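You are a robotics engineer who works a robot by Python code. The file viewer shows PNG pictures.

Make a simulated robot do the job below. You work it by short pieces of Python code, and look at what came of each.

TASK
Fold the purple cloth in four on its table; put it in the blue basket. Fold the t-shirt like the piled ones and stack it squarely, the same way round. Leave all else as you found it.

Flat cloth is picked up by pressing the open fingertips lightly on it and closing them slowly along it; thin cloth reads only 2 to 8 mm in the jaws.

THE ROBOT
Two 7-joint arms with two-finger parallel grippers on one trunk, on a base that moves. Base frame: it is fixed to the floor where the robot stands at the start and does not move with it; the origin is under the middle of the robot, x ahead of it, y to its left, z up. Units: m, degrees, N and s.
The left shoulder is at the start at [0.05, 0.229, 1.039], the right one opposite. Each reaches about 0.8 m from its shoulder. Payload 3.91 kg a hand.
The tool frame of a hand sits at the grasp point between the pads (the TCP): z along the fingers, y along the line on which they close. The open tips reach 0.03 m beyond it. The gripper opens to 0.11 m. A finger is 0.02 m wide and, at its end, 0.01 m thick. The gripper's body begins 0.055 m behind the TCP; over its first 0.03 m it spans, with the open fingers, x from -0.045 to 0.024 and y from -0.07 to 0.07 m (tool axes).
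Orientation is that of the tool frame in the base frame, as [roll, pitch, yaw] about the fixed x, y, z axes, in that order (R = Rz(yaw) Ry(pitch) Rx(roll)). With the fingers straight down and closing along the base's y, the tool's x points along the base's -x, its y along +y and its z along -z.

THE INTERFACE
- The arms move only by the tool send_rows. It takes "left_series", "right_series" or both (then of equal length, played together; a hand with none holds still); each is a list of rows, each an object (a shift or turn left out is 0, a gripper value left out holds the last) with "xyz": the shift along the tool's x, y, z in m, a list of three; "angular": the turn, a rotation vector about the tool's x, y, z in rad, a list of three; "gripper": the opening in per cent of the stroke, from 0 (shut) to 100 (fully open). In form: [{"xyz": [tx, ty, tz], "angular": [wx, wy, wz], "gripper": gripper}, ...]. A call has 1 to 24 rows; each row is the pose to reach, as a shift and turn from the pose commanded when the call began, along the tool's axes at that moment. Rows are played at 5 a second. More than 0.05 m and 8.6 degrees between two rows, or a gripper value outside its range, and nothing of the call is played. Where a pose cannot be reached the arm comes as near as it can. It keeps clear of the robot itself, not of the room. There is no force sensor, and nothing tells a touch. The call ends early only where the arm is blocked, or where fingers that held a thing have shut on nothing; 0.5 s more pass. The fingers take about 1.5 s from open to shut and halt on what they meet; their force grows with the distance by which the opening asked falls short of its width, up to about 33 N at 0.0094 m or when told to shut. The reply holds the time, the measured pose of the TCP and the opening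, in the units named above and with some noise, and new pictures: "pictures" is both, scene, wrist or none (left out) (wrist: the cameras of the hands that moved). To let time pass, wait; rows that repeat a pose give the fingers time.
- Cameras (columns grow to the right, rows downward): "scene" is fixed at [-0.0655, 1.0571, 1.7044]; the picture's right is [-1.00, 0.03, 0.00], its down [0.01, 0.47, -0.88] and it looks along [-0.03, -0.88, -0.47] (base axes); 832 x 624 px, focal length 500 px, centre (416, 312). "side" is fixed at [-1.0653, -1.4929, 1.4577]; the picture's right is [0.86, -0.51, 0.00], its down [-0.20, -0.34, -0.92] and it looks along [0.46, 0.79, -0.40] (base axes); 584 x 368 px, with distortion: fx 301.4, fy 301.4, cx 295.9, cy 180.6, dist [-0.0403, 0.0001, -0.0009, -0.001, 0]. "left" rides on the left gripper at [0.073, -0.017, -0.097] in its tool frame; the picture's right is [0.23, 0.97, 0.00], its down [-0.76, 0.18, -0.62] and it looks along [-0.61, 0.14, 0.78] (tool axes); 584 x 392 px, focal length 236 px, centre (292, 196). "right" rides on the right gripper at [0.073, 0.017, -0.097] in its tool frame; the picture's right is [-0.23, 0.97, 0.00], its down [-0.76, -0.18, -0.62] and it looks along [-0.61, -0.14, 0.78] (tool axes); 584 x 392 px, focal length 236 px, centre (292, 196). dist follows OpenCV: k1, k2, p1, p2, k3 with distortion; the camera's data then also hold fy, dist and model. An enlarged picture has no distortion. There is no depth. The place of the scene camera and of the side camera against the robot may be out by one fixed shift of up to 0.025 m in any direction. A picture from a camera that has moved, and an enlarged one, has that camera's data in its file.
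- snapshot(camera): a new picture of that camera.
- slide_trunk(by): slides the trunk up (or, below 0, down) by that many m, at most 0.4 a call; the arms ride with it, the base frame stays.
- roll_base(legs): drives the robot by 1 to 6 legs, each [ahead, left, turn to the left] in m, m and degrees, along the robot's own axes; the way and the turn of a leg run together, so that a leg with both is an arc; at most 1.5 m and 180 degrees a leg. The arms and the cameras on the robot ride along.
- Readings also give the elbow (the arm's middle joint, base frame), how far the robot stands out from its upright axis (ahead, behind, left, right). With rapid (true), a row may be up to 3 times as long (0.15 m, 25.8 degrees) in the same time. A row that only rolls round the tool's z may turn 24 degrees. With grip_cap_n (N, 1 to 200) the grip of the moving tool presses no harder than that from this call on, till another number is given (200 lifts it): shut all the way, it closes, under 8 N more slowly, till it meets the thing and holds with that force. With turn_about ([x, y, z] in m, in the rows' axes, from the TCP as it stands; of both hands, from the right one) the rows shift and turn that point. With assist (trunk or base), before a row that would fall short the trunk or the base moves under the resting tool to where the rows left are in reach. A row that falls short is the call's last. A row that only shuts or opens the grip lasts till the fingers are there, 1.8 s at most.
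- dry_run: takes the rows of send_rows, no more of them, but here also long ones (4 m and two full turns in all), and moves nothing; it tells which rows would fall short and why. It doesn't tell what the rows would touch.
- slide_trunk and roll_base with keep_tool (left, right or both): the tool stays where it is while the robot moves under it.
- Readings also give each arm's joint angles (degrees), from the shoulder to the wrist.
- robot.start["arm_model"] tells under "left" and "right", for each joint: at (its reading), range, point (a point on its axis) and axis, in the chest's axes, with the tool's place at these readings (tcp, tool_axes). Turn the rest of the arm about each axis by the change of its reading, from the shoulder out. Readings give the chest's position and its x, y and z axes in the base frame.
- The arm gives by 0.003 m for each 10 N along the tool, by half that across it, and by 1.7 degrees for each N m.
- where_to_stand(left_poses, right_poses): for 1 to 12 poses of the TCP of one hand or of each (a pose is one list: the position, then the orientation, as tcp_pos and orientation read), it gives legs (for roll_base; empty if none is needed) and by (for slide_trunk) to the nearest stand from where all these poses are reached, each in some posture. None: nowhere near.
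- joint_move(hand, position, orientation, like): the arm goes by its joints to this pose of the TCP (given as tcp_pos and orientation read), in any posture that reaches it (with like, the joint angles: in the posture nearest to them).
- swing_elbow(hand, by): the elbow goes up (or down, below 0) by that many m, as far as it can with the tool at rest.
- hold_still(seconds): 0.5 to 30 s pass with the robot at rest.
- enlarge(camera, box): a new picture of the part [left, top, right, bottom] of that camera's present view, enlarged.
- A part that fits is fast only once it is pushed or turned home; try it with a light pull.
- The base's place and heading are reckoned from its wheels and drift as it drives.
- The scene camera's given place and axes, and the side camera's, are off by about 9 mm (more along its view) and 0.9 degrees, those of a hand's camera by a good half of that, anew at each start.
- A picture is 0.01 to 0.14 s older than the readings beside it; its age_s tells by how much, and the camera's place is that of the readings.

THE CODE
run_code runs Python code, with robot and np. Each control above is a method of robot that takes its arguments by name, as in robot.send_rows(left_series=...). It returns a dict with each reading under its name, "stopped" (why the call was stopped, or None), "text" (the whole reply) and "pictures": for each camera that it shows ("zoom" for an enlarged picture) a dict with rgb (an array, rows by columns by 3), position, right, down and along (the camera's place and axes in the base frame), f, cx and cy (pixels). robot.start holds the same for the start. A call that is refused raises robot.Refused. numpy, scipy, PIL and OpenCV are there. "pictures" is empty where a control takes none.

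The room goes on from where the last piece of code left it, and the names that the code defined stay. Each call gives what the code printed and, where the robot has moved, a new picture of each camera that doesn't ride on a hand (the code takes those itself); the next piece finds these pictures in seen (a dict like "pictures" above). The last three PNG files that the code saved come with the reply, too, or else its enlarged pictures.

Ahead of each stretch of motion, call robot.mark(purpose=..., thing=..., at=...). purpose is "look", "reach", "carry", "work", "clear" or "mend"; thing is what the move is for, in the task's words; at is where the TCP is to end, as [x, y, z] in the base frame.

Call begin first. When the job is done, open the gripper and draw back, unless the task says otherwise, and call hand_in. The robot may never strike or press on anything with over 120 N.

Request:
begin()

```text
The code runs in /workdir/runs/start0.
time_s: 0.0
left_tcp_pos: [0.5124, 0.0775, 0.9249]
left_orientation: [-179.8, 0.2, -179.6]
left_finger_gap: 0.11
left_joint angles: [93.7, 21.2, -81.4, 80.4, -88.3, 100.0, -120.0]
left_elbow: [0.3449, 0.3228, 1.0602]
right_tcp_pos: [0.3866, -0.2856, 0.9941]
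right_orientation: [-179.6, 0.4, 179.7]
right_finger_gap: 0.11
right_joint angles: [-25.4, 127.3, 37.7, 113.1, -57.4, 82.9, -138.5]
right_elbow: [0.149, -0.4679, 1.2098]
trunk travel left (down, up): [-0.259, 0.244]
robot x, y, heading: [-0.0018, 0.0003, -0.0]
stands out: [0.56, 0.3, 0.39, 0.54]
chest position: [0.0001, -0.0001, 1.0386]
chest axes: [[1.0, 0.0, 0.0], [0.0, 1.0, 0.0], [0.0, 0.0, 1.0]]
at 0 s; pictures: scene, side
```

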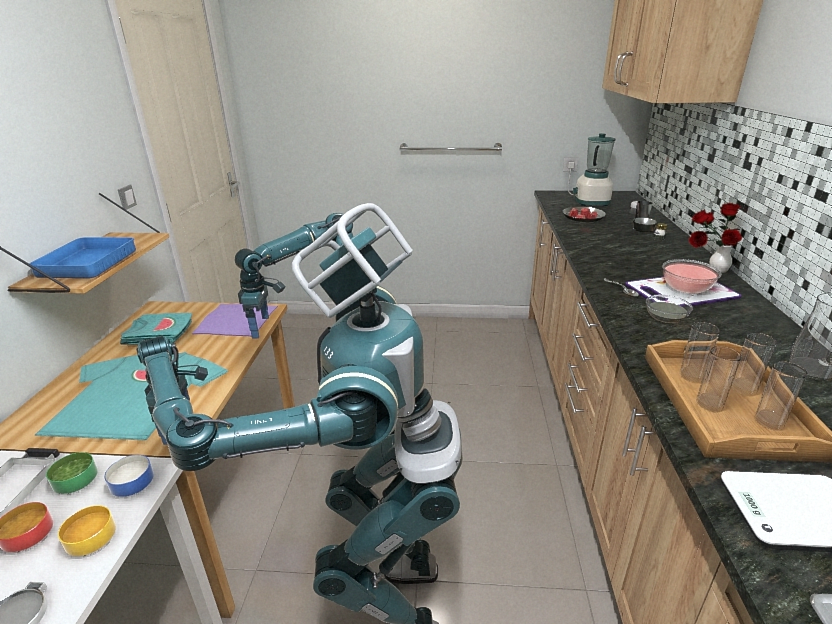

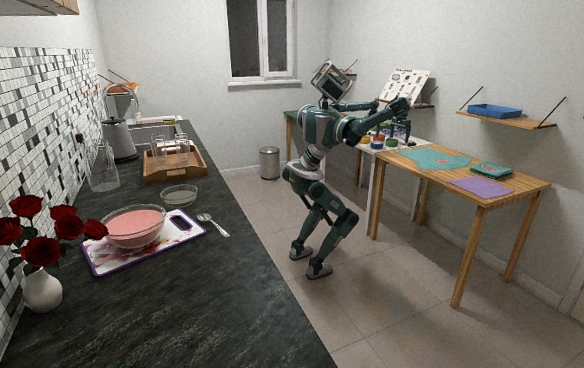

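```python
import json
from PIL import Image
print({k:v for k,v in robot.start.items() if k not in('pictures','text')})
r=robot.enlarge(camera='scene',box=[0,270,300,495]); Z1=r['pictures']['zoom']; Image.fromarray(Z1['rgb']).save('z1.png')
r=robot.enlarge(camera='side',box=[370,90,570,216]); Z2=r['pictures']['zoom']; Image.fromarray(Z2['rgb']).save('z2.png')
print({k:v for k,v in Z1.items() if k!='rgb'},Z1['rgb'].shape)
print({k:v for k,v in Z2.items() if k!='rgb'},Z2['rgb'].shape)
r=robot.enlarge(camera='scene',box=[0,180,180,315]); Z3=r['pictures']['zoom']; Image.fromarray(Z3['rgb']).save('z3.png')
```

```text
{'stopped': None, 'time_s': 0.0, 'left_tcp_pos': [0.5124, 0.0775, 0.9249], 'left_orientation': [-179.8, 0.2, -179.6], 'left_finger_gap': 0.11, 'left_joint angles': [93.7, 21.2, -81.4, 80.4, -88.3, 100.0, -120.0], 'left_elbow': [0.3449, 0.3228, 1.0602], 'right_tcp_pos': [0.3866, -0.2856, 0.9941], 'right_orientation': [-179.6, 0.4, 179.7], 'right_finger_gap': 0.11, 'right_joint angles': [-25.4, 127.3, 37.7, 113.1, -57.4, 82.9, -138.5], 'right_elbow': [0.149, -0.4679, 1.2098], 'trunk travel left (down, up)': [-0.259, 0.244], 'robot x, y, heading': [-0.0018, 0.0003, -0.0], 'stands out': [0.56, 0.3, 0.39, 0.54], 'chest position': [0.0001, -0.0001, 1.0386], 'chest axes': [[1.0, 0.0, 0.0], [0.0, 1.0, 0.0], [0.0, 0.0, 1.0]], 'arm_model': {'left': {'at': [93.67, 21.21, -81.42, 80.43, -88.34, 100.04, -120.01], 'range': [[-66.0, 170.0], [-23.0, 147.0], [-147.0, 147.0], [2.0, 144.0], [-164.0, 164.0], [-115.0, 115.0], [-172.0, 172.0]], 'point': [[0.05, 0.1646, 0.0], [0.05, 0.229, 0.0], [0.1365, 0.2627, 0.0055], [0.3454, 0.3227, 0.0219], [0.4103, 0.2514, 0.0397], [0.5117, 0.0783, 0.0763], [0.512, 0.0781, 0.0213]], 'axis': [[0.0, -1.0, 0.0], [-0.0639, 0.0, 0.998], [-0.9303, -0.3618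, -0.0596], [0.1171, -0.1391, -0.9833], [-0.4973, 0.8488, -0.1793], [0.8627, 0.5058, 0.0018], [-0.0041, 0.0035, 1.0]], 'slides': [False, False, False, False, False, False, False], 'tcp': [0.5125, 0.0776, -0.1137], 'tool_axes': [[-1.0, -0.0066, -0.0041], [-0.0066, 1.0, -0.0036], [0.0041, -0.0035, -1.0]]}, 'right': {'at': [-25.41, 127.31, 37.67, 113.1, -57.44, 82.93, -138.52], 'range': [[-66.0, 170.0], [-23.0, 147.0], [-147.0, 147.0], [2.0, 144.0], [-164.0, 164.0], [-115.0, 115.0], [-172.0, 172.0]], 'point': [[0.05, -0.1646, 0.0], [0.05, -0.229, 0.0], [0.0742, -0.303, 0.0509], [0.1491, -0.4682, 0.1717], [0.2329, -0.4172, 0.1707], [0.3854, -0.2841, 0.1455], [0.3857, -0.2845, 0.0905]], 'axis': [[0.0, -1.0, 0.0], [-0.9033, 0.0, 0.429], [0.26, -0.7954, 0.5474], [-0.2818, 0.4798, 0.8309], [0.7475, 0.6527, -0.1233], [-0.6587, 0.7524, -0.0101], [0.0064, -0.0079, -0.9999]], 'slides': [False, False, False, False, False, False, False], 'tcp': [0.3866, -0.2856, -0.0444], 'tool_axes': [[-1.0, 0.0049, -0.0064], [0.0049, 1.0, -0.0078], [0.0064, -0.0079, -0.9999]]}}}
{'position': array([-0.0655,  1.0571,  1.7044]), 'right': array([-0.9995,  0.031 ,  0.    ]), 'down': array([ 0.0145,  0.4678, -0.8837]), 'along': array([-0.0274, -0.8833, -0.468 ]), 'f': 1386.3, 'cx': 1153.7, 'cy': 116.5, 'age_s': 0.114} (624, 832, 3)
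{'position': array([-1.0653, -1.4929,  1.4577]), 'right': array([ 0.8626, -0.506 ,  0.    ]), 'down': array([-0.2006, -0.3419, -0.9181]), 'along': array([ 0.4645,  0.7919, -0.3964]), 'f': 830.8, 'cx': -205.1, 'cy': 264.8, 'age_s': 0.114} (372, 584, 3)
at 0 s; pictures: z1.png, z2.png, z3.png
```

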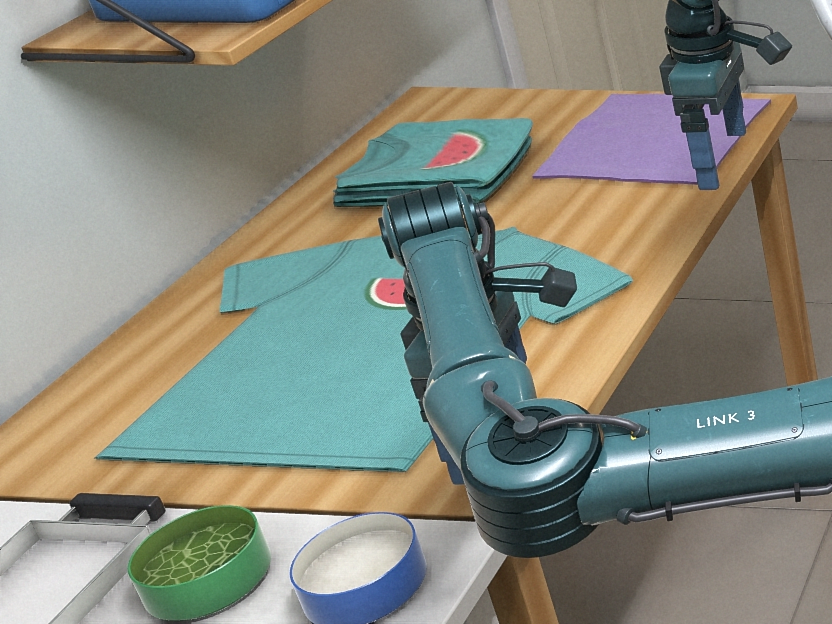

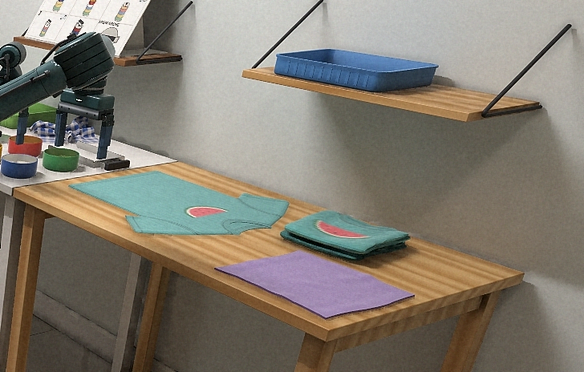

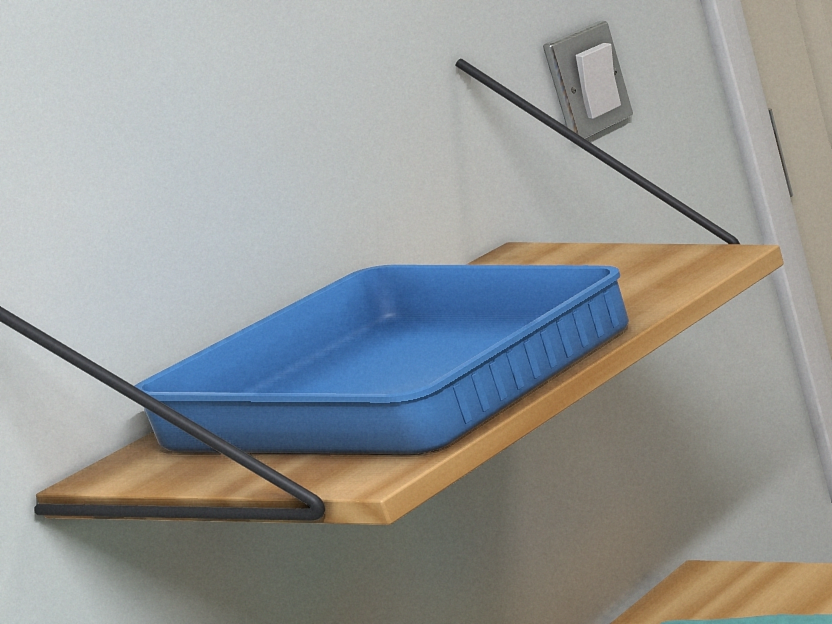

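```python
L0=robot.snapshot(camera='left')['pictures']['left']; Image.fromarray(L0['rgb']).resize((1168,784),Image.LANCZOS).save('l0.png')
R0=robot.snapshot(camera='right')['pictures']['right']; Image.fromarray(R0['rgb']).resize((1168,784),Image.LANCZOS).save('r0.png')
for p in (L0,R0): print({k:v for k,v in p.items() if k!='rgb'})
```

```text
{'position': array([0.4392, 0.0607, 1.0225]), 'right': array([-0.2325,  0.9726, -0.0045]), 'down': array([0.7593, 0.1844, 0.6242]), 'along': array([ 0.6079,  0.1417, -0.7813]), 'f': 235.6, 'cx': 292.0, 'cy': 196.0, 'age_s': 0.136}
{'position': array([ 0.3127, -0.2678,  1.0901]), 'right': array([ 0.233 ,  0.9725, -0.007 ]), 'down': array([ 0.7576, -0.1771,  0.6282]), 'along': array([ 0.6097, -0.1516, -0.778 ]), 'f': 235.6, 'cx': 292.0, 'cy': 196.0, 'age_s': 0.108}
at 0 s; pictures: l0.png, r0.png
```

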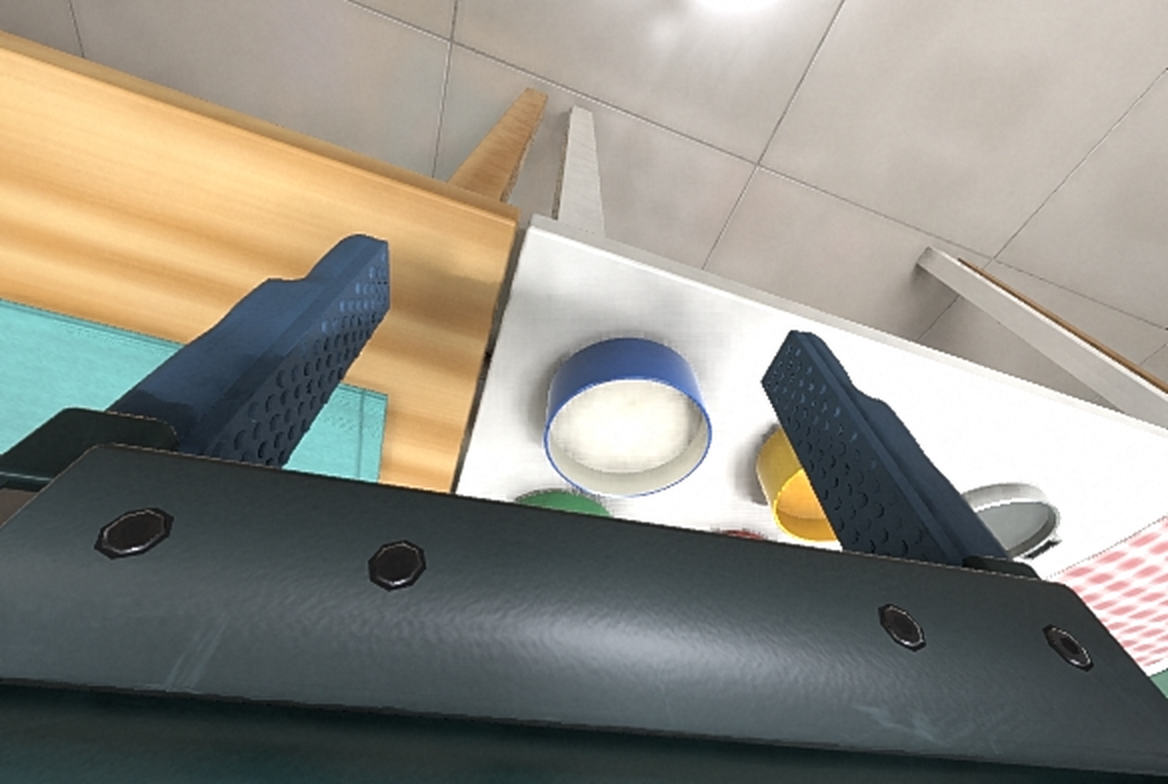

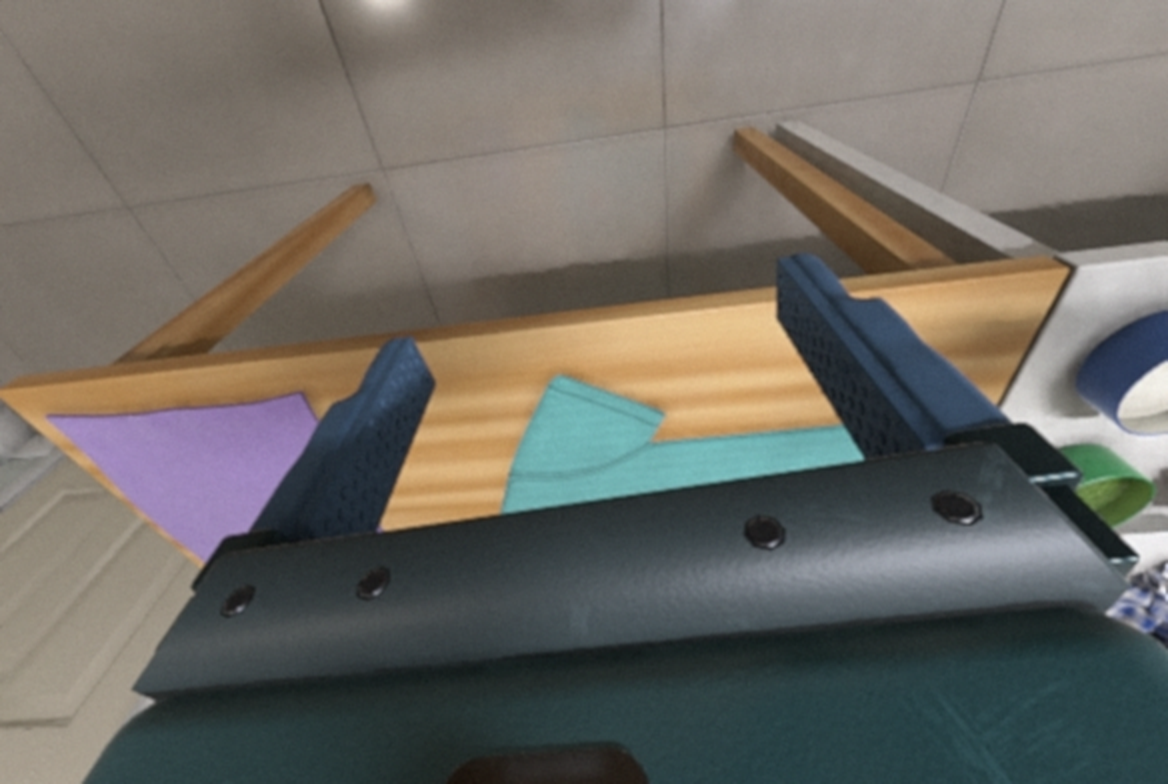

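```python
def zoom(cam,box,name=None):
    z=robot.enlarge(camera=cam,box=list(box))['pictures']['zoom']
    if name: Image.fromarray(z['rgb']).save(name)
    return z
def ray(p,u,v):
    d=np.array(p['along'])+np.array(p['right'])*(u-p['cx'])/p['f']+np.array(p['down'])*(v-p['cy'])/p['f']
    return np.array(p['position']),d/np.linalg.norm(d)
def onz(p,u,v,z):
    o,d=ray(p,u,v); return o+d*(z-o[2])/d[2]
def proj(p,X):
    q=np.array(X)-np.array(p['position']); a=q@np.array(p['along'])
    return np.array([p['cx']+p['f']*(q@np.array(p['right']))/a,p['cy']+p['f']*(q@np.array(p['down']))/a])
def tri(*obs):
    A=np.zeros((3,3));b=np.zeros(3);rs=[]
    for p,u,v in obs:
        o,d=ray(p,u,v);M=np.eye(3)-np.outer(d,d);A+=M;b+=M@o;rs.append((M,o))
    X=np.linalg.solve(A,b); return X,[round(float(np.linalg.norm(M@(X-o))),4) for M,o in rs]
np.set_printoptions(precision=4,suppress=True)
Z4=zoom('scene',[105,295,205,370],'z4.png')
Z5=zoom('side',[455,150,525,194],'z5.png')
Z6=zoom('side',[385,135,485,198],'z6.png')
```

```text
at 0 s; pictures: z4.png, z5.png, z6.png
```

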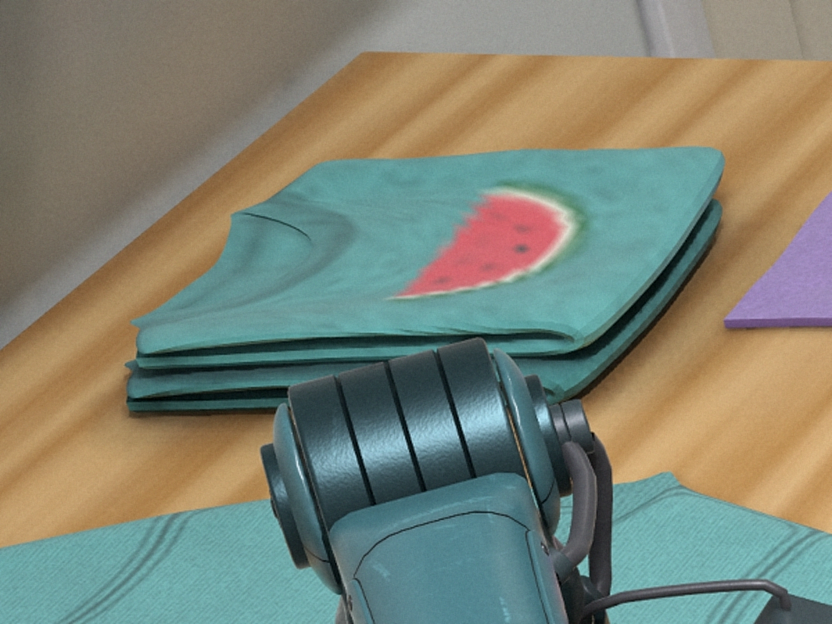

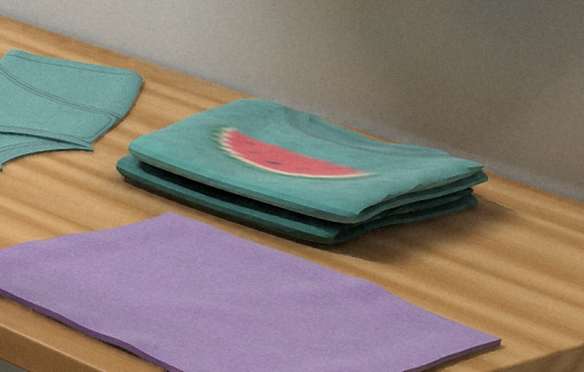

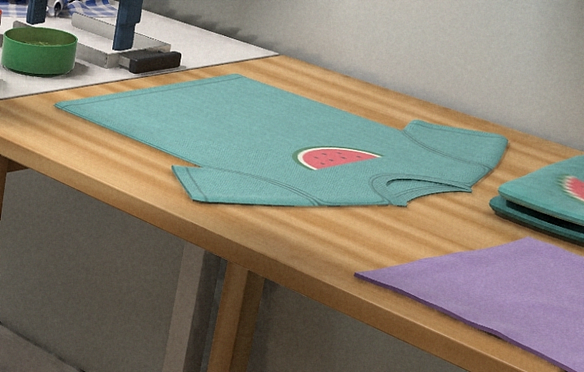

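```python
def s2(p): # hand picture shown at 2x
    return p
def H(p,u,v): return (p,(u+0.5)/2-0.5,(v+0.5)/2-0.5)
print('table front -y',tri((Z1,796,95),(Z2,327,331)), tri((Z1,796,95),(Z2,327,331),H(R0,0,388)))
print('table back -y',tri((Z1,412,87),(Z2,524,273)))
print('table front +y',tri(H(L0,519,221),H(R0,1070,266)),tri(H(L0,519,221),H(R0,1070,266),(Z2,14,189)))
print('cloth back +y',tri((Z1,533,177),(Z2,301,250)))
print('cloth back -y',tri((Z1,611,95),(Z2,414,295)))
print('cloth front -y',tri((Z1,771,100),(Z2,326,317)),tri((Z1,771,100),(Z2,326,317),H(R0,47,416)))
print('cloth front +y',tri((Z2,215,268),H(R0,303,392)))
print('hem back',tri((Z1,96,458),(Z6,238,74)))
print('hem front',tri((Z1,407,470),(Z6,55,105)),tri((Z1,407,470),(Z6,55,105),H(L0,387,394)))
print('sleeve front tip',tri((Z1,632,279),(Z6,192,199)),tri((Z1,632,279),(Z6,192,199),H(R0,558,374)))
print('sleeve front low',tri((Z1,553,322),(Z6,172,166)),tri((Z1,553,322),(Z6,172,166),H(R0,664,413)))
print('sleeve back tip',tri((Z1,224,268),(Z6,506,138)))
print('sleeve back low',tri((Z1,220,311),(Z6,414,120)))
print('pile front +y',tri((Z4,578,345),(Z5,130,146)))
print('pile front -y',tri((Z4,722,152),(Z5,358,215)))
print('pile back -y',tri((Z4,322,162),(Z5,486,168)))
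print('pile back +y',tri((Z4,133,322),(Z5,250,99)))
print('shelf front +y',tri((Z3,387,503),(Z2,243,71)))
print('shelf front -y',tri((Z3,779,247),(Z2,467,113)))
print('shelf back -y',tri((Z3,508,243),(Z2,540,102)))
```

```text
table front -y (array([ 0.4221, -0.8352,  0.7536]), [0.0061, 0.0061]) (array([ 0.4315, -0.8353,  0.7562]), [0.0147, 0.0011, 0.0155])
table back -y (array([ 1.0268, -0.8981,  0.7506]), [0.0113, 0.0113])
table front +y (array([0.5359, 0.0444, 0.7584]), [0.0014, 0.0014]) (array([0.5331, 0.0476, 0.7578]), [0.0032, 0.0054, 0.0083])
cloth back +y (array([ 0.7337, -0.6005,  0.758 ]), [0.0113, 0.0113])
cloth back -y (array([ 0.7027, -0.8423,  0.7575]), [0.0091, 0.0091])
cloth front -y (array([ 0.4552, -0.8112,  0.7604]), [0.0087, 0.0087]) (array([ 0.4641, -0.8111,  0.7637]), [0.0171, 0.0016, 0.0156])
cloth front +y (array([ 0.5022, -0.5662,  0.7673]), [0.0063, 0.0063])
hem back (array([ 0.9701, -0.0501,  0.7574]), [0.0111, 0.0111])
hem front (array([ 0.647 , -0.0186,  0.7586]), [0.0092, 0.0092]) (array([ 0.6536, -0.02  ,  0.7637]), [0.0174, 0.0014, 0.0162])
sleeve front tip (array([ 0.5202, -0.3402,  0.7601]), [0.0065, 0.0065]) (array([ 0.5269, -0.3425,  0.7634]), [0.0137, 0.0023, 0.0143])
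sleeve front low (array([ 0.5856, -0.2574,  0.7606]), [0.0079, 0.0079]) (array([ 0.5915, -0.2606,  0.7639]), [0.0147, 0.003, 0.0137])
sleeve back tip (array([ 1.0332, -0.3939,  0.7551]), [0.0107, 0.0107])
sleeve back low (array([ 0.986 , -0.3003,  0.7586]), [0.012, 0.012])
pile front +y (array([ 0.7688, -0.5371,  0.7845]), [0.0111, 0.0111])
pile front -y (array([ 0.7676, -0.7094,  0.7877]), [0.0103, 0.0103])
pile back -y (array([ 0.9533, -0.7073,  0.7869]), [0.0105, 0.0105])
pile back +y (array([ 0.9508, -0.5318,  0.7955]), [0.004, 0.004])
shelf front +y (array([ 0.8705, -0.3022,  1.0871]), [0.0095, 0.0095])
shelf front -y (array([ 0.8199, -0.7903,  1.0887]), [0.0096, 0.0096])
shelf back -y (array([ 1.0538, -0.8179,  1.0872]), [0.0115, 0.0115])
at 0 s; pictures: none, as the robot has not moved
```

```python
Z7=zoom('scene',[215,285,295,345],'z7.png')
Z8=zoom('side',[370,110,430,148],'z8.png')
from scipy.spatial.transform import Rotation as Rot
def Rm(o): return Rot.from_euler('xyz',o,degrees=True).as_matrix()
st=robot.start
for h in('left','right'):
    R=Rm(st[h+'_orientation']);p=np.array(st[h+'_tcp_pos'])
    for s in(-1,1):
        X=p+R@np.array([0,s*0.06,0.03]);print(h,s,X,proj(Z7,X),proj(Z8,X),proj(Z1,X))
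Z9=zoom('scene',[10,380,190,470],'z9.png')
```

```text
left -1 [0.5129 0.0174 0.8951] [-386.04   1243.1297] [ 88.0667 259.5611] [493.3001 373.1274]
left 1 [0.5121 0.1374 0.8947] [-588.7288 1579.5539] [-24.1523 225.6257] [439.2485 462.8427]
right -1 [ 0.3865 -0.3458  0.9645] [453.735 294.366] [376.4582 309.4028] [717.2455 120.1177]
right 1 [ 0.3871 -0.2258  0.9637] [346.8712 496.8538] [228.765  266.4973] [688.7478 174.1157]
at 0 s; pictures: z7.png, z8.png, z9.png
```

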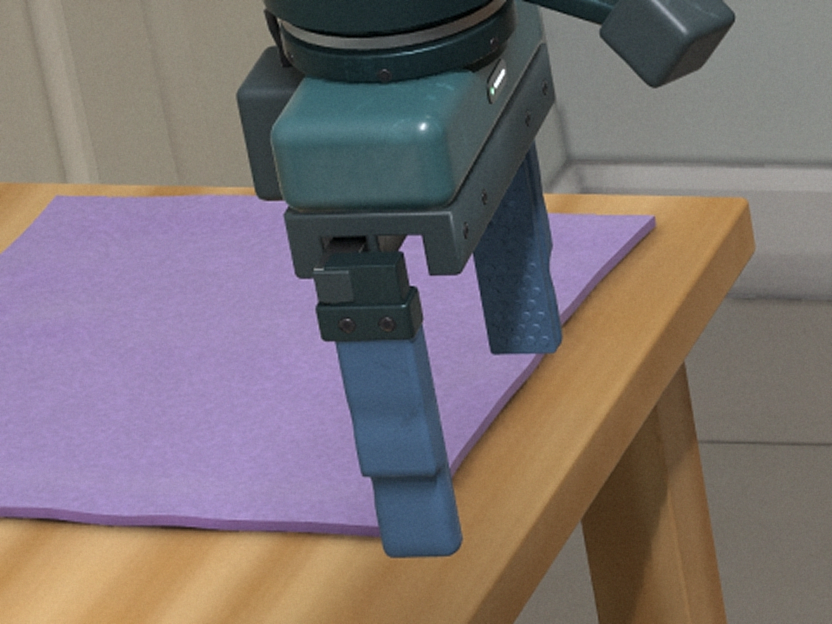

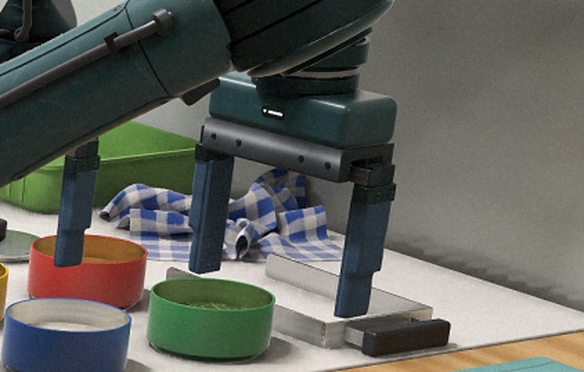

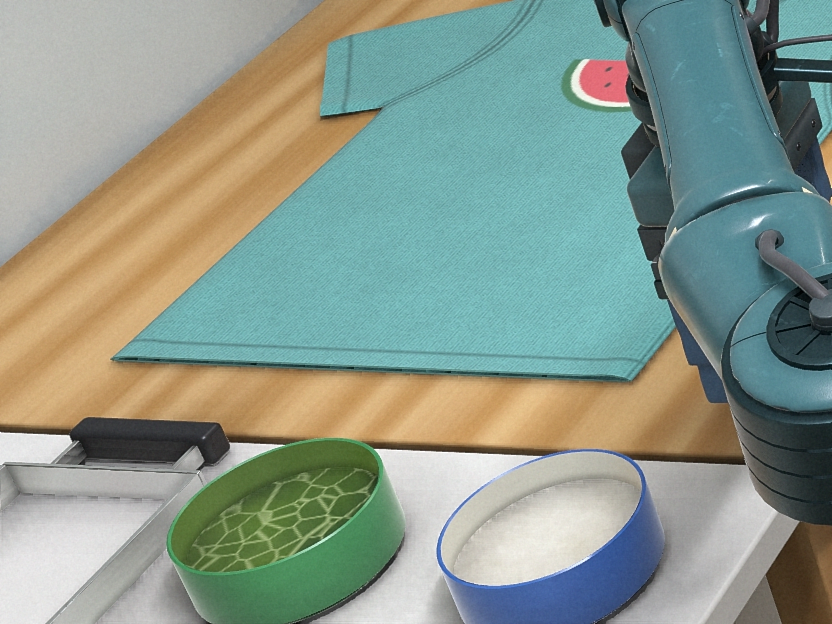

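```python
from scipy.optimize import least_squares
def tool_pt(rd,h,t): return np.array(rd[h+'_tcp_pos'])+Rm(rd[h+'_orientation'])@np.array(t)
def camfix(p,rv,dp):
    # rv: rotation vector in camera axes, dp shift in camera axes
    C=np.array([p['right'],p['down'],p['along']]).T
    U,_,Vt=np.linalg.svd(C);C=U@Vt
    C2=C@Rot.from_rotvec(rv).as_matrix()
    q=dict(p);q['right'],q['down'],q['along']=C2.T;q['position']=np.array(p['position'])+C@dp
    return q
def hh(u,v): return ((u+0.5)/2-0.5,(v+0.5)/2-0.5)
# name:(dz above table or None, [(cam,pic,u,v,sig)])
PTS={
 'tf-':(0,[('scene',Z7,748,199,4),('side',Z2,327,331,1.5),('right',R0,*hh(-3,388),2)]),
 'tb-':(0,[('scene',Z4,361,52,3),('side',Z2,524,273,1.5)]),
 'tf+':(0,[('left',L0,*hh(519,221),1),('right',R0,*hh(1070,266),1.5),('side',Z2,14,189,2)]),
 'cb+':(.004,[('scene',Z4,725,320,3),('side',Z5,170,212,3)]),
 'cb-':(.004,[('scene',Z7,56,196,3),('side',Z5,500,339,3)]),
 'cf-':(.004,[('scene',Z7,655,217,3),('side',Z2,326,316,1.5),('right',R0,*hh(47,416),1.5)]),
 'cf+':(.004,[('side',Z6,355,273,2),('right',R0,*hh(303,394),1)]),
 'hb':(.004,[('scene',Z9,112,357,2),('side',Z6,238,74,3)]),
 'hf':(.004,[('scene',Z9,633,377,2),('side',Z6,55,104,2),('left',L0,*hh(387,394),1)]),
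 'sft':(.004,[('scene',Z1,632,279,2),('side',Z6,192,198,3),('right',R0,*hh(558,374),1)]),
 'sfl':(.004,[('scene',Z1,553,321,2),('side',Z6,172,166,2),('right',R0,*hh(664,413),1)]),
 'sbt':(.004,[('scene',Z9,329,44,3),('side',Z6,506,138,3)]),
 'sbl':(.004,[('scene',Z9,320,116,2),('side',Z6,414,120,3)]),
}
KN=[('scene',Z7,523,353,tool_pt(st,'right',[0,-.055,.03]),.003),('scene',Z7,418,557,tool_pt(st,'right',[0,.065,.03]),.003),
    ('scene',Z9,708,402,tool_pt(st,'left',[-.009,.065,.03]),.004),
    ('side',Z8,205,272,tool_pt(st,'right',[0,.06,.03]),.004),('side',Z8,352,316,tool_pt(st,'right',[0,-.06,.03]),.004),('side',Z8,68,265,tool_pt(st,'left',[0,-.06,.03]),.004),
    ('left',L0,*hh(386,241),tool_pt(st,'left',[.01,-.055,.03]),.0015),('left',L0,*hh(388,305),tool_pt(st,'left',[-.01,-.055,.03]),.0015),
    ('left',L0,*hh(794,331),tool_pt(st,'left',[.01,.055,.03]),.0015),('left',L0,*hh(762,381),tool_pt(st,'left',[-.01,.055,.03]),.0015),
    ('right',R0,*hh(412,339),tool_pt(st,'right',[.01,-.055,.03]),.0015),('right',R0,*hh(436,383),tool_pt(st,'right',[-.01,-.055,.03]),.0015),
    ('right',R0,*hh(779,259),tool_pt(st,'right',[.01,.055,.03]),.0015),('right',R0,*hh(777,318),tool_pt(st,'right',[-.01,.055,.03]),.0015)]
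CAMS=['scene','side','left','right']
def BA(PTS,KN):
    names=list(PTS)
    x0=np.zeros(28+3*len(names));x0[27]=.757
    for i,n in enumerate(names): x0[28+3*i:31+3*i]=tri(*[(o[1],o[2],o[3]) for o in PTS[n][1]])[0]
    def cf(x,c,p):
        i=CAMS.index(c);q=camfix(p,x[6*i:6*i+3],x[6*i+3:6*i+6])
        if i<2:q['position']=q['position']+x[24:27]
        return q
    def res(x):
        r=[]
        for i in range(4):
            r+=list(x[6*i:6*i+3]/np.radians(.6 if i<2 else .4));r+=list(x[6*i+3:6*i+6]/(np.array([.005,.005,.009]) if i<2 else .003))
        r+=list(x[24:27]/.012)
        for i,n in enumerate(names):
            X=x[28+3*i:31+3*i];dz,ob=PTS[n]
            if dz is not None:r.append((X[2]-x[27]-dz)/.0015)
            for c,p,u,v,s in ob: r+=list((proj(cf(x,c,p),X)-[u,v])/s)
        for c,p,u,v,X,s in KN:
            q=cf(x,c,p);d=(X-q['position'])@q['along'];r+=list((proj(q,X)-[u,v])*d/q['f']/s)
        return np.array(r)
    S=least_squares(res,x0,loss='soft_l1');x=S.x
    cov=np.linalg.inv(S.jac.T@S.jac)
    print('cost',S.cost,len(S.fun),'zt',x[27],'+-',cov[27,27]**.5,'shift',x[24:27])
    for i,c in enumerate(CAMS):print(c,np.degrees(x[6*i:6*i+3]),x[6*i+3:6*i+6])
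    P={n:x[28+3*i:31+3*i] for i,n in enumerate(names)}
    return x,P,(lambda c,p:cf(x,c,p)),S
xb,P,FIX,S=BA(PTS,KN)
for n in P:print(n,P[n])
print(np.round(S.fun[27:],1))
```

```text
cost 13.38275689942834 132 zt 0.762183507167145 +- 0.002056850249678976 shift [ 0.0025 -0.0037  0.0073]
scene [-0.0495 -0.6052  0.8652] [ 0.0003 -0.0003 -0.0032]
side [-0.1315  0.2102 -0.0033] [ 0.0013 -0.     -0.0029]
left [ 0.1289 -0.3269 -0.0192] [-0.002  -0.0002  0.0156]
right [-0.1253  0.2342  0.2262] [-0.0019 -0.      0.0005]
tf- [ 0.4457 -0.843   0.7614]
tb- [ 1.0567 -0.91    0.7618]
tf+ [0.5385 0.0441 0.7615]
cb+ [ 0.7575 -0.6077  0.7666]
cb- [ 0.7283 -0.8539  0.7665]
cf- [ 0.4785 -0.82    0.7664]
cf+ [ 0.5104 -0.5737  0.7664]
hb [ 0.9995 -0.0579  0.7664]
hf [ 0.6701 -0.0247  0.7663]
sft [ 0.5428 -0.3484  0.7664]
sfl [ 0.6085 -0.2659  0.7666]
sbt [ 1.0607 -0.4022  0.7657]
sbl [ 1.0144 -0.3081  0.7661]
[-0.5  0.2  0.1  0.2 -1.2 -0.2  0.4 -0.2  0.  -0.1 -0.  -0.4 -0.4 -0.2
 -0.   0.5  0.2 -0.1 -0.4  0.3 -0.   0.1  0.   0.2  0.2 -0.   0.1  0.
  0.1  0.2 -0.3 -0.1 -0.4  1.  -0.2 -0.2  0.2  0.3 -0.1  0.2 -0.4  0.1
  0.1  0.2  0.3 -0.1  0.1 -0.4 -0.1 -0.6  0.2 -0.2 -0.4  0.1  0.5  0.3
  0.5  0.1  0.2  0.2  0.3  0.6  0.5  0.3  0.3  0.2  0.3 -0.4 -0.  -0.4
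 -0.2 -0.4 -0.  -0.1 -0.2 -0.4  0.6 -0.1 -0.3  0.1 -0.1  0.5 -0.1  0.1
 -0.1 -0.  -0.2 -0.2 -0.4  0.5 -0.   0.5  1.  -0.3 -0.7 -0.3  0.3 -0.1
 -0.7  0.5  0.4 -0.8 -0.3 -0.7  0.2]
at 0 s; pictures: none, as the robot has not moved
```

```python
import cv2
ZT=0.762
T0=P['tf+'][:2].copy(); ev=P['tf+'][:2]-P['tf-'][:2]; ev/=np.linalg.norm(ev); eu=np.array([ev[1],-ev[0]])
TH=np.degrees(np.arctan2(eu[1],eu[0]));print(TH)
def W(u,v,z=0): return np.array([*(T0+u*eu+v*ev),ZT+z])
def TB(X): X=np.array(X);return np.array([(X[:2]-T0)@eu,(X[:2]-T0)@ev,X[2]-ZT])
for n in P:print(n,TB(P[n]))
def rect(p,ur=(-.05,.65),vr=(-.95,.05),z=.004,s=1000,grid=.05,Wf=None):
    Wf=Wf or W
    us=np.arange(ur[1],ur[0],-1/s);vs=np.arange(vr[1],vr[0],-1/s)
    U,V=np.meshgrid(us,vs,indexing='ij')
    o=Wf(0,0,z);a=Wf(1,0,z)-o;b=Wf(0,1,z)-o
    X=o+U[...,None]*a+V[...,None]*b-np.array(p['position'])
    d=X@np.array(p['along']);d=np.where(d>1e-3,d,1e-3)
    mx=(p['cx']+p['f']*(X@np.array(p['right']))/d).astype('f4');my=(p['cy']+p['f']*(X@np.array(p['down']))/d).astype('f4')
    im=cv2.remap(np.ascontiguousarray(p['rgb']),mx,my,cv2.INTER_CUBIC)
    if grid:
        ov=im.copy()
        for g in np.arange(np.ceil(ur[0]/grid)*grid,ur[1],grid):
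            y=int(round((ur[1]-g)*s));cv2.line(ov,(0,y),(im.shape[1],y),(255,255,255),1);cv2.putText(im,'%.2f'%g,(2,y-2),0,.4,(0,0,0),1);cv2.putText(ov,'%.2f'%g,(2,y-2),0,.4,(0,0,0),1)
        for g in np.arange(np.ceil(vr[0]/grid)*grid,vr[1],grid):
            x=int(round((vr[1]-g)*s));cv2.line(ov,(x,0),(x,im.shape[0]),(255,255,255),1);cv2.putText(im,'%.2f'%g,(x+2,12),0,.4,(0,0,0),1);cv2.putText(ov,'%.2f'%g,(x+2,12),0,.4,(0,0,0),1)
        im=cv2.addWeighted(im,.7,ov,.3,0)
    return im
def save(im,n): Image.fromarray(im).save(n)
save(rect(FIX('scene',Z1),s=1200),'a.png');save(rect(FIX('side',Z2),s=1200),'b.png')
save(rect(FIX('scene',Z4),ur=(.25,.6),vr=(-.85,-.5),z=.034,s=2000),'c.png')
def T2(a,b,c,d,e,f): 
    X,r=tri((FIX('scene',a),b,c),(FIX('side',d),e,f));return TB(X),r
print('pile front +y',T2(Z4,578,345,Z5,130,146))
print('pile front -y',T2(Z4,722,152,Z5,358,215))
print('pile back -y',T2(Z4,322,162,Z5,486,168))
print('pile back +y',T2(Z4,133,322,Z5,250,99))
print('shelf front +y',T2(Z3,387,503,Z2,243,71))
print('shelf front -y',T2(Z3,779,247,Z2,467,113))
print('shelf back -y',T2(Z3,508,243,Z2,540,102))
print('rod top -y',T2(Z3,459,63,Z2,571,25))
print('basket f+',T2(Z3,420,396,Z2,276,55),'f-',T2(Z3,615,268,Z2,385,72),'b-',T2(Z3,372,266,Z2,438,65),'b+',T2(Z3,135,388,Z2,331,48))
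```

```text
-5.974367750718631
tf- [-0.     -0.8919 -0.0006]
tb- [ 0.6146 -0.895  -0.0002]
tf+ [ 0.      0.     -0.0005]
cb+ [ 0.2856 -0.6255  0.0046]
cb- [ 0.2823 -0.8734  0.0045]
cf- [ 0.0303 -0.8657  0.0044]
cf+ [ 0.0363 -0.6174  0.0044]
hb [ 0.4691 -0.0535  0.0044]
hf [ 0.1381 -0.0548  0.0043]
sft [ 0.0451 -0.3899  0.0044]
sfl [ 0.1019 -0.301   0.0046]
sbt [ 0.5658 -0.3896  0.0037]
sbl [ 0.51   -0.3008  0.0041]
pile front +y (array([ 0.3158, -0.5604,  0.031 ]), [0.0016, 0.0016])
pile front -y (array([ 0.3328, -0.7328,  0.0343]), [0.0009, 0.0009])
pile back -y (array([ 0.5194, -0.7118,  0.0349]), [0.0002, 0.0002])
pile back +y (array([ 0.4979, -0.5366,  0.0434]), [0.0068, 0.0068])
shelf front +y (array([ 0.3889, -0.3158,  0.3369]), [0.0001, 0.0001])
shelf front -y (array([ 0.3896, -0.8084,  0.3388]), [0.0008, 0.0008])
shelf back -y (array([ 0.6278, -0.8122,  0.3392]), [0.0008, 0.0008])
rod top -y (array([ 0.6252, -0.8183,  0.4898]), [0.0015, 0.0015])
basket f+ (array([ 0.3982, -0.3843,  0.3832]), [0.0012, 0.0012]) f- (array([ 0.4095, -0.6276,  0.3846]), [0.0008, 0.0008]) b- (array([ 0.598 , -0.6228,  0.3855]), [0.0001, 0.0001]) b+ (array([ 0.5937, -0.3816,  0.3869]), [0.0006, 0.0006])
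at 0 s; pictures: a.png, b.png, c.png
```

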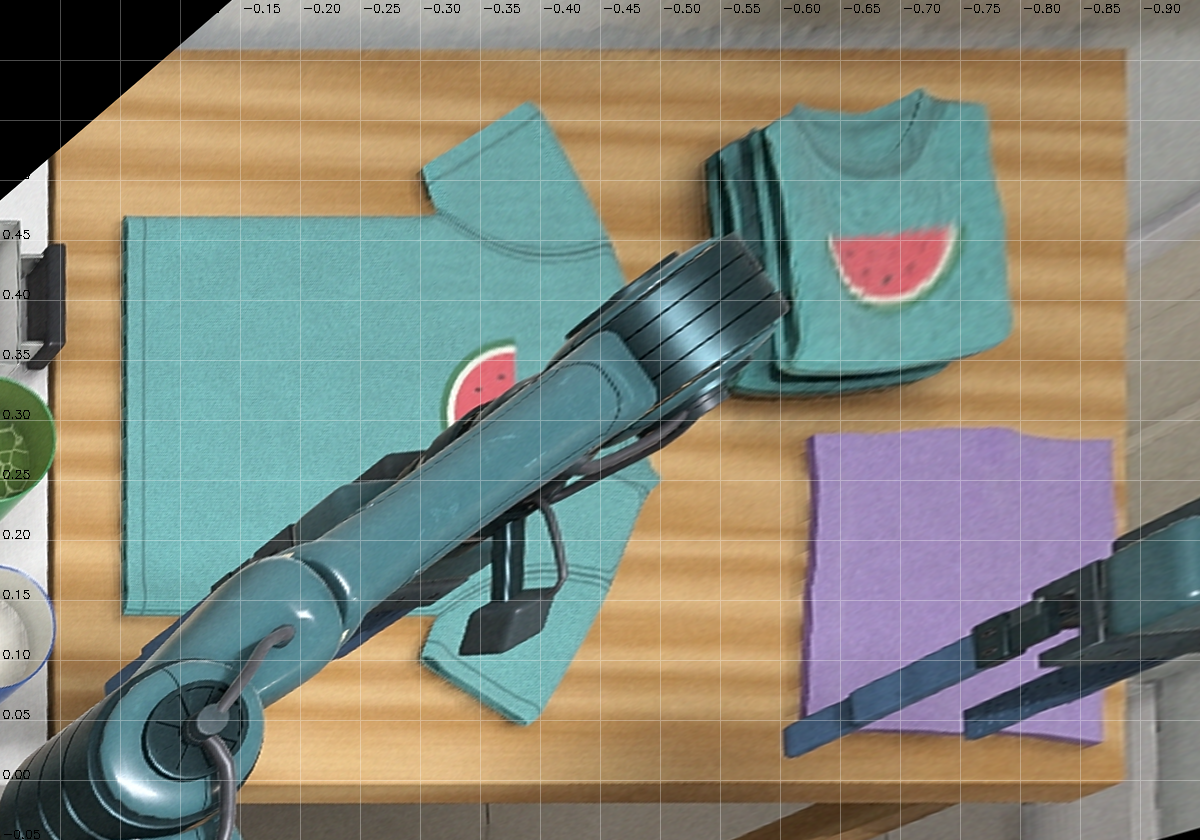

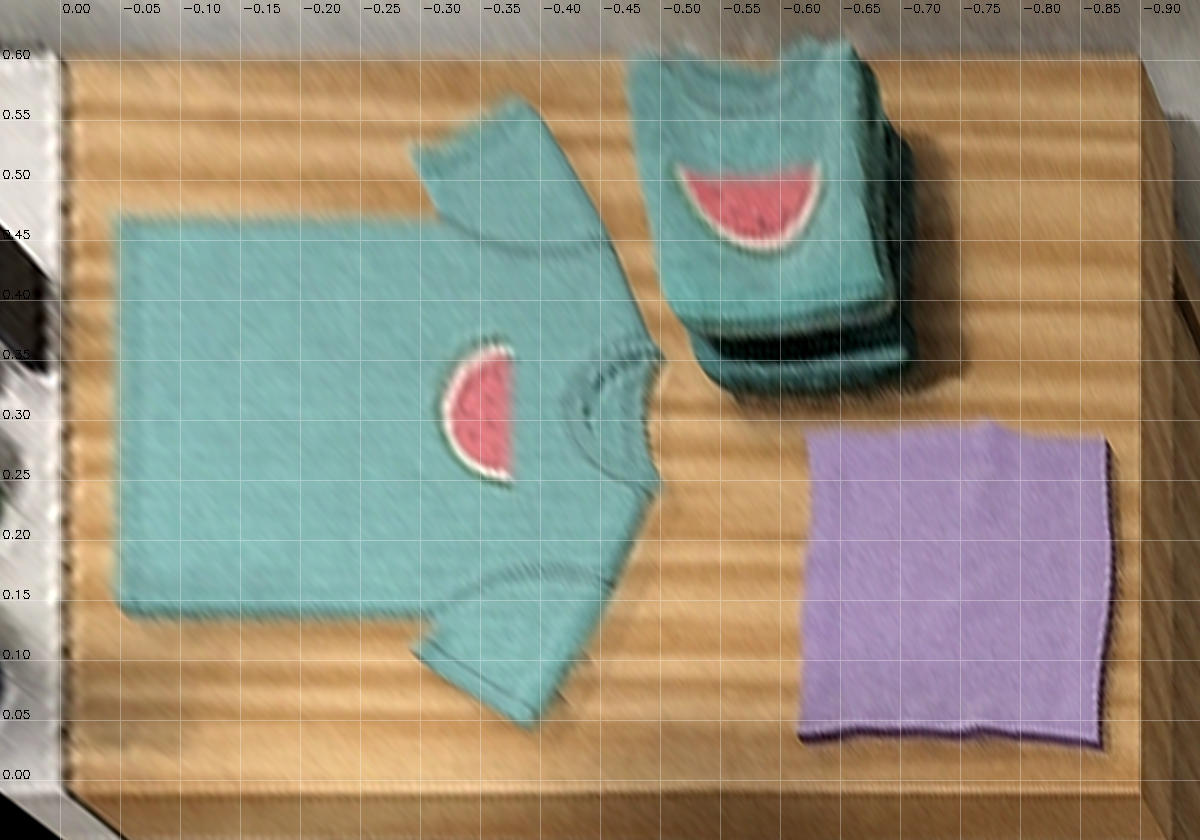

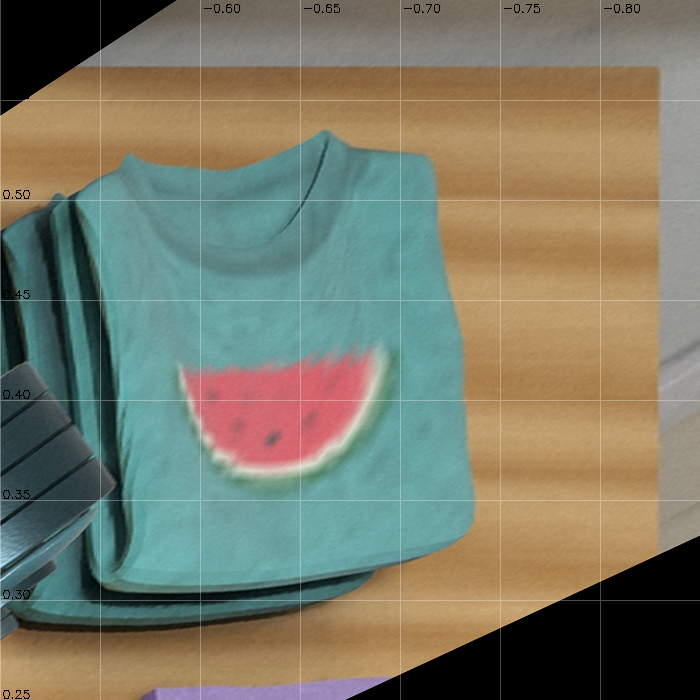

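```python
AM=st['arm_model']
def fk(h,q,full=False):
    m=AM[h];R=np.eye(3);t=np.zeros(3);pts=[]
    for i in range(7):
        a=np.array(m['axis'][i]);a=a/np.linalg.norm(a);p=np.array(m['point'][i])
        pts.append(R@p+t)
        Ri=Rot.from_rotvec(a*np.radians(q[i]-m['at'][i])).as_matrix()
        t=R@(p-Ri@p)+t;R=R@Ri
    A=np.array(m['tool_axes']).T;U,_,Vt=np.linalg.svd(A)
    out=(R@np.array(m['tcp'])+t,R@U@Vt)
    return out+(pts,) if full else out
def ik(h,p,R,q0,w=.02,margin=4):
    rg=np.array(AM[h]['range']);lo=rg[:,0]+margin;hi=rg[:,1]-margin;q0=np.clip(q0,lo+.1,hi-.1)
    def f(q):
        a,B=fk(h,q);return np.r_[(a-p)*100,Rot.from_matrix(B.T@R).as_rotvec()*20,w*np.radians(q-q0)]
    s=least_squares(f,q0,bounds=(lo,hi));return s.x,np.linalg.norm(s.fun[:3])/100,np.degrees(np.linalg.norm(s.fun[3:6])/20)
def RT(): return Rot.from_euler('z',TH,degrees=True).as_matrix()
def ORI(cam,lean=0,to=180):
    """table axes. cam: azimuth of tool x (camera side) for the upright hand; lean: degrees the hand's top leans toward azimuth 'to'"""
    c=np.radians(cam);x=np.array([np.cos(c),np.sin(c),0]);z=np.array([0,0,-1.]);R=np.array([x,np.cross(z,x),z]).T
    t=np.radians(to);ax=np.array([-np.sin(t),np.cos(t),0])
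    return Rot.from_rotvec(ax*np.radians(lean)).as_matrix()@R
def test(h,stand,zc,poses,q0):
    q=np.array(q0,float)
    for tip,R in poses:
        p=np.array(tip)-R[:,2]*.03-np.array([stand[0],stand[1],zc-ZT])
        if len(stand)>2:
            Rz=Rot.from_euler('z',-stand[2],degrees=True).as_matrix();p=Rz@p;R=Rz@R
        q,e,ea=ik(h,p,R,q);print(h,np.round(tip,3),np.round(q),'err %.3f %.1f'%(e,ea),'elbow',np.round(fk(h,q,True)[2][3],2))
for stand,zc in(((-.36,-.745),1.10),((-.32,-.745),1.14)):
    print(stand,zc)
    test('left',stand,zc,[((.275,-.645,0),ORI(90)),((.16,-.645,.11),ORI(90,20)),((.04,-.645,.01),ORI(90,45))],[40,40,-60,90,-60,80,100])
    test('right',stand,zc,[((.275,-.845,0),ORI(-90)),((.16,-.845,.11),ORI(-90,20)),((.04,-.845,.01),ORI(-90,45))],[0,60,30,100,-50,80,100])
    test('right',stand,zc,[((.1,-.63,0),ORI(0)),((.1,-.86,0.01),ORI(0,45,-90))],[0,60,30,100,-50,80,0])
print(fk('left',np.zeros(7),True),fk('right',np.zeros(7),True))
```

```text
(-0.36, -0.745) 1.1
left [ 0.275 -0.645  0.   ] [ 79.  -6. -90.  13. -94.  79. 109.] err 0.000 0.0 elbow [ 0.35  0.18 -0.06]
left [ 0.16  -0.645  0.11 ] [  82.   32.  -84.  102. -115.   86.  160.] err 0.000 0.0 elbow [ 0.32  0.37 -0.03]
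left [ 0.04  -0.645  0.01 ] [  47.   39.  -78.  130. -160.   91.  168.] err 0.016 10.9 elbow [ 0.24  0.41 -0.17]
right [ 0.275 -0.845  0.   ] [  74.   -7.  -51.   13. -133.   83.  108.] err 0.000 0.0 elbow [ 0.35 -0.18 -0.07]
right [ 0.16  -0.845  0.11 ] [  53.   19.  -46.  102. -141.  110.  141.] err 0.000 0.0 elbow [ 0.3  -0.32 -0.17]
right [ 0.04  -0.845  0.01 ] [  47.   39.  -78.  130. -160.   91.  168.] err 0.016 10.9 elbow [ 0.24 -0.41 -0.17]
right [ 0.1  -0.63  0.  ] [  54.  -15.  -58.   60. -142.  102.   59.] err 0.000 0.0 elbow [ 0.3  -0.13 -0.16]
right [ 0.1  -0.86  0.01] [  22.   19.  -12.   94. -112.   96.   24.] err 0.000 0.0 elbow [ 0.18 -0.33 -0.26]
(-0.32, -0.745) 1.14
left [ 0.275 -0.645  0.   ] [  72.    8.  -86.   43. -103.   78.  126.] err 0.000 0.0 elbow [ 0.35  0.25 -0.09]
left [ 0.16  -0.645  0.11 ] [  73.   34.  -82.  110. -123.   88.  165.] err 0.000 0.0 elbow [ 0.31  0.38 -0.07]
left [ 0.04  -0.645  0.01 ] [  42.   40.  -80.  130. -160.   89.  168.] err 0.025 16.6 elbow [ 0.22  0.41 -0.18]
right [ 0.275 -0.845  0.   ] [  60.    3.  -50.   43. -137.   90.  119.] err 0.000 0.0 elbow [ 0.32 -0.23 -0.14]
right [ 0.16  -0.845  0.11 ] [  44.   21.  -47.  110. -146.  109.  144.] err 0.000 0.0 elbow [ 0.27 -0.33 -0.2 ]
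right [ 0.04  -0.845  0.01 ] [  42.   40.  -80.  130. -160.   89.  168.] err 0.025 16.6 elbow [ 0.22 -0.41 -0.18]
right [ 0.1  -0.63  0.  ] [  45.  -13.  -59.   68. -147.  102.   62.] err 0.000 0.0 elbow [ 0.27 -0.14 -0.2 ]
right [ 0.1  -0.86  0.01] [  13.   20.  -11.   98. -114.   93.   21.] err 0.000 0.0 elbow [ 0.13 -0.33 -0.28]
(array([ 0.0499,  0.229 , -0.7999]), array([[-1.    , -0.0001, -0.0001],
       [-0.0001,  1.    ,  0.0001],
       [ 0.0001,  0.0001, -1.    ]]), [array([0.05  , 0.1646, 0.    ]), array([0.05 , 0.229, 0.   ]), array([ 0.05  ,  0.2291, -0.093 ]), array([ 0.07  ,  0.2291, -0.31  ]), array([ 0.0501,  0.2291, -0.406 ]), array([ 0.05  ,  0.2291, -0.6099]), array([ 0.05  ,  0.229 , -0.6649])]) (array([ 0.0503, -0.229 , -0.8   ]), array([[-1.    , -0.0001,  0.0003],
       [-0.0001,  1.    ,  0.    ],
       [-0.0003,  0.    , -1.    ]]), [array([ 0.05  , -0.1646,  0.    ]), array([ 0.05 , -0.229,  0.   ]), array([ 0.05 , -0.229, -0.093]), array([ 0.0701, -0.229 , -0.31  ]), array([ 0.0501, -0.229 , -0.4061]), array([ 0.0502, -0.2289, -0.6101]), array([ 0.0502, -0.229 , -0.6651])])
at 0 s; pictures: none, as the robot has not moved
```

```python
qL=st['left_joint angles'];qR=st['right_joint angles']
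for stand,zc in(((-.35,-.745),1.04),((-.34,-.745),1.12)):
    print(stand,zc)
    test('left',stand,zc,[((.265,-.645,0.06),ORI(-90)),((.265,-.645,0),ORI(-90)),((.16,-.645,.11),ORI(-90,20)),((.05,-.645,.01),ORI(-90,40))],qL)
    test('right',stand,zc,[((.265,-.845,0.06),ORI(90)),((.265,-.845,0),ORI(90)),((.16,-.845,.11),ORI(90,20)),((.05,-.845,.01),ORI(90,40)),((.1,-.63,0),ORI(0)),((.1,-.86,0.01),ORI(0,45,-90))],qR)
    test('right',stand,zc,[((.1,-.63,0),ORI(180)),((.1,-.86,0.01),ORI(180,45,-90))],qR)
print(robot.where_to_stand.__doc__, robot.dry_run.__doc__, robot.send_rows.__doc__)
print(np.array([0,0,0]),TB([0,0,0]))
```

```text
(-0.35, -0.745) 1.04
left [ 0.265 -0.645  0.06 ] [ 88.   9. -85.  45. -95.  92. -55.] err 0.000 0.0 elbow [ 0.36  0.26 -0.01]
left [ 0.265 -0.645  0.   ] [ 83.   8. -86.  43. -97.  87. -55.] err 0.000 0.0 elbow [ 0.36  0.25 -0.04]
left [ 0.16  -0.645  0.11 ] [  89.   32.  -81.  104. -108.   92.  -20.] err 0.000 0.0 elbow [ 0.32  0.38 -0.  ]
left [ 0.05  -0.645  0.01 ] [  71.   37.  -97.  136. -153.   96.    9.] err 0.000 0.0 elbow [ 0.3   0.4  -0.09]
right [ 0.265 -0.845  0.06 ] [-62. 143.  53.  94. -70.  50. -43.] err 0.099 21.1 elbow [ 0.28 -0.4   0.11]
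right [ 0.265 -0.845  0.   ] [-62. 143.  46.  97. -71.  41. -42.] err 0.119 22.0 elbow [ 0.28 -0.4   0.11]
right [ 0.16  -0.845  0.11 ] [-62. 143.  64. 111. -92.  62. -17.] err 0.026 6.3 elbow [ 0.28 -0.4   0.11]
right [ 0.05  -0.845  0.01 ] [ -62.  143.   43.  140. -141.   58.   28.] err 0.041 9.5 elbow [ 0.28 -0.4   0.11]
right [ 0.1  -0.63  0.  ] [-62. 143.  57. 122. -82.  36.  78.] err 0.188 30.2 elbow [ 0.28 -0.4   0.11]
right [ 0.1  -0.86  0.01] [-62. 143.  27. 103.   4.  31. -19.] err 0.004 0.7 elbow [ 0.28 -0.41  0.1 ]
right [ 0.1  -0.63  0.  ] [ -62.  143.   57.  122.  -82.   36. -102.] err 0.188 30.2 elbow [ 0.28 -0.4   0.11]
right [ 0.1  -0.86  0.01] [ -62.  138.   35.  108.  -26.   27. -168.] err 0.015 6.9 elbow [ 0.27 -0.43  0.1 ]
(-0.34, -0.745) 1.12
left [ 0.265 -0.645  0.06 ] [ 80.  10. -86.  47. -98.  85. -53.] err 0.000 0.0 elbow [ 0.35  0.26 -0.05]
left [ 0.265 -0.645  0.   ] [  75.    7.  -88.   40. -100.   79.  -56.] err 0.000 0.0 elbow [ 0.35  0.25 -0.08]
left [ 0.16  -0.645  0.11 ] [  78.   33.  -84.  106. -118.   87.  -17.] err 0.000 0.0 elbow [ 0.32  0.38 -0.05]
left [ 0.05  -0.645  0.01 ] [  80.   29. -122.  129. -160.   85.   28.] err 0.000 0.0 elbow [ 0.32  0.37 -0.06]
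right [ 0.265 -0.845  0.06 ] [-62. 143.  44.  99. -72.  39. -41.] err 0.122 21.6 elbow [ 0.28 -0.4   0.11]
right [ 0.265 -0.845  0.   ] [-62. 143.  38. 101. -74.  32. -40.] err 0.152 22.4 elbow [ 0.28 -0.41  0.11]
right [ 0.16  -0.845  0.11 ] [ -62.  143.   51.  116. -101.   48.  -10.] err 0.044 8.7 elbow [ 0.28 -0.4   0.11]
right [ 0.05  -0.845  0.01 ] [ -62.  143.   29.  139. -156.   47.   36.] err 0.080 14.8 elbow [ 0.28 -0.41  0.1 ]
right [ 0.1  -0.63  0.  ] [-62. 143.  48. 125. -88.  29.  81.] err 0.223 29.6 elbow [ 0.28 -0.4   0.11]
right [ 0.1  -0.86  0.01] [-62. 143.  19. 110.  19.  20. -38.] err 0.053 5.8 elbow [ 0.28 -0.41  0.1 ]
right [ 0.1  -0.63  0.  ] [-62. 143.  48. 125. -88.  29. -99.] err 0.223 29.6 elbow [ 0.28 -0.4   0.11]
right [ 0.1  -0.86  0.01] [ -62.  143.   26.  113.  -27.   13. -168.] err 0.050 13.1 elbow [ 0.28 -0.41  0.1 ]
None None None
[0 0 0] [-0.531 -0.1   -0.762]
at 0 s; pictures: none, as the robot has not moved
```

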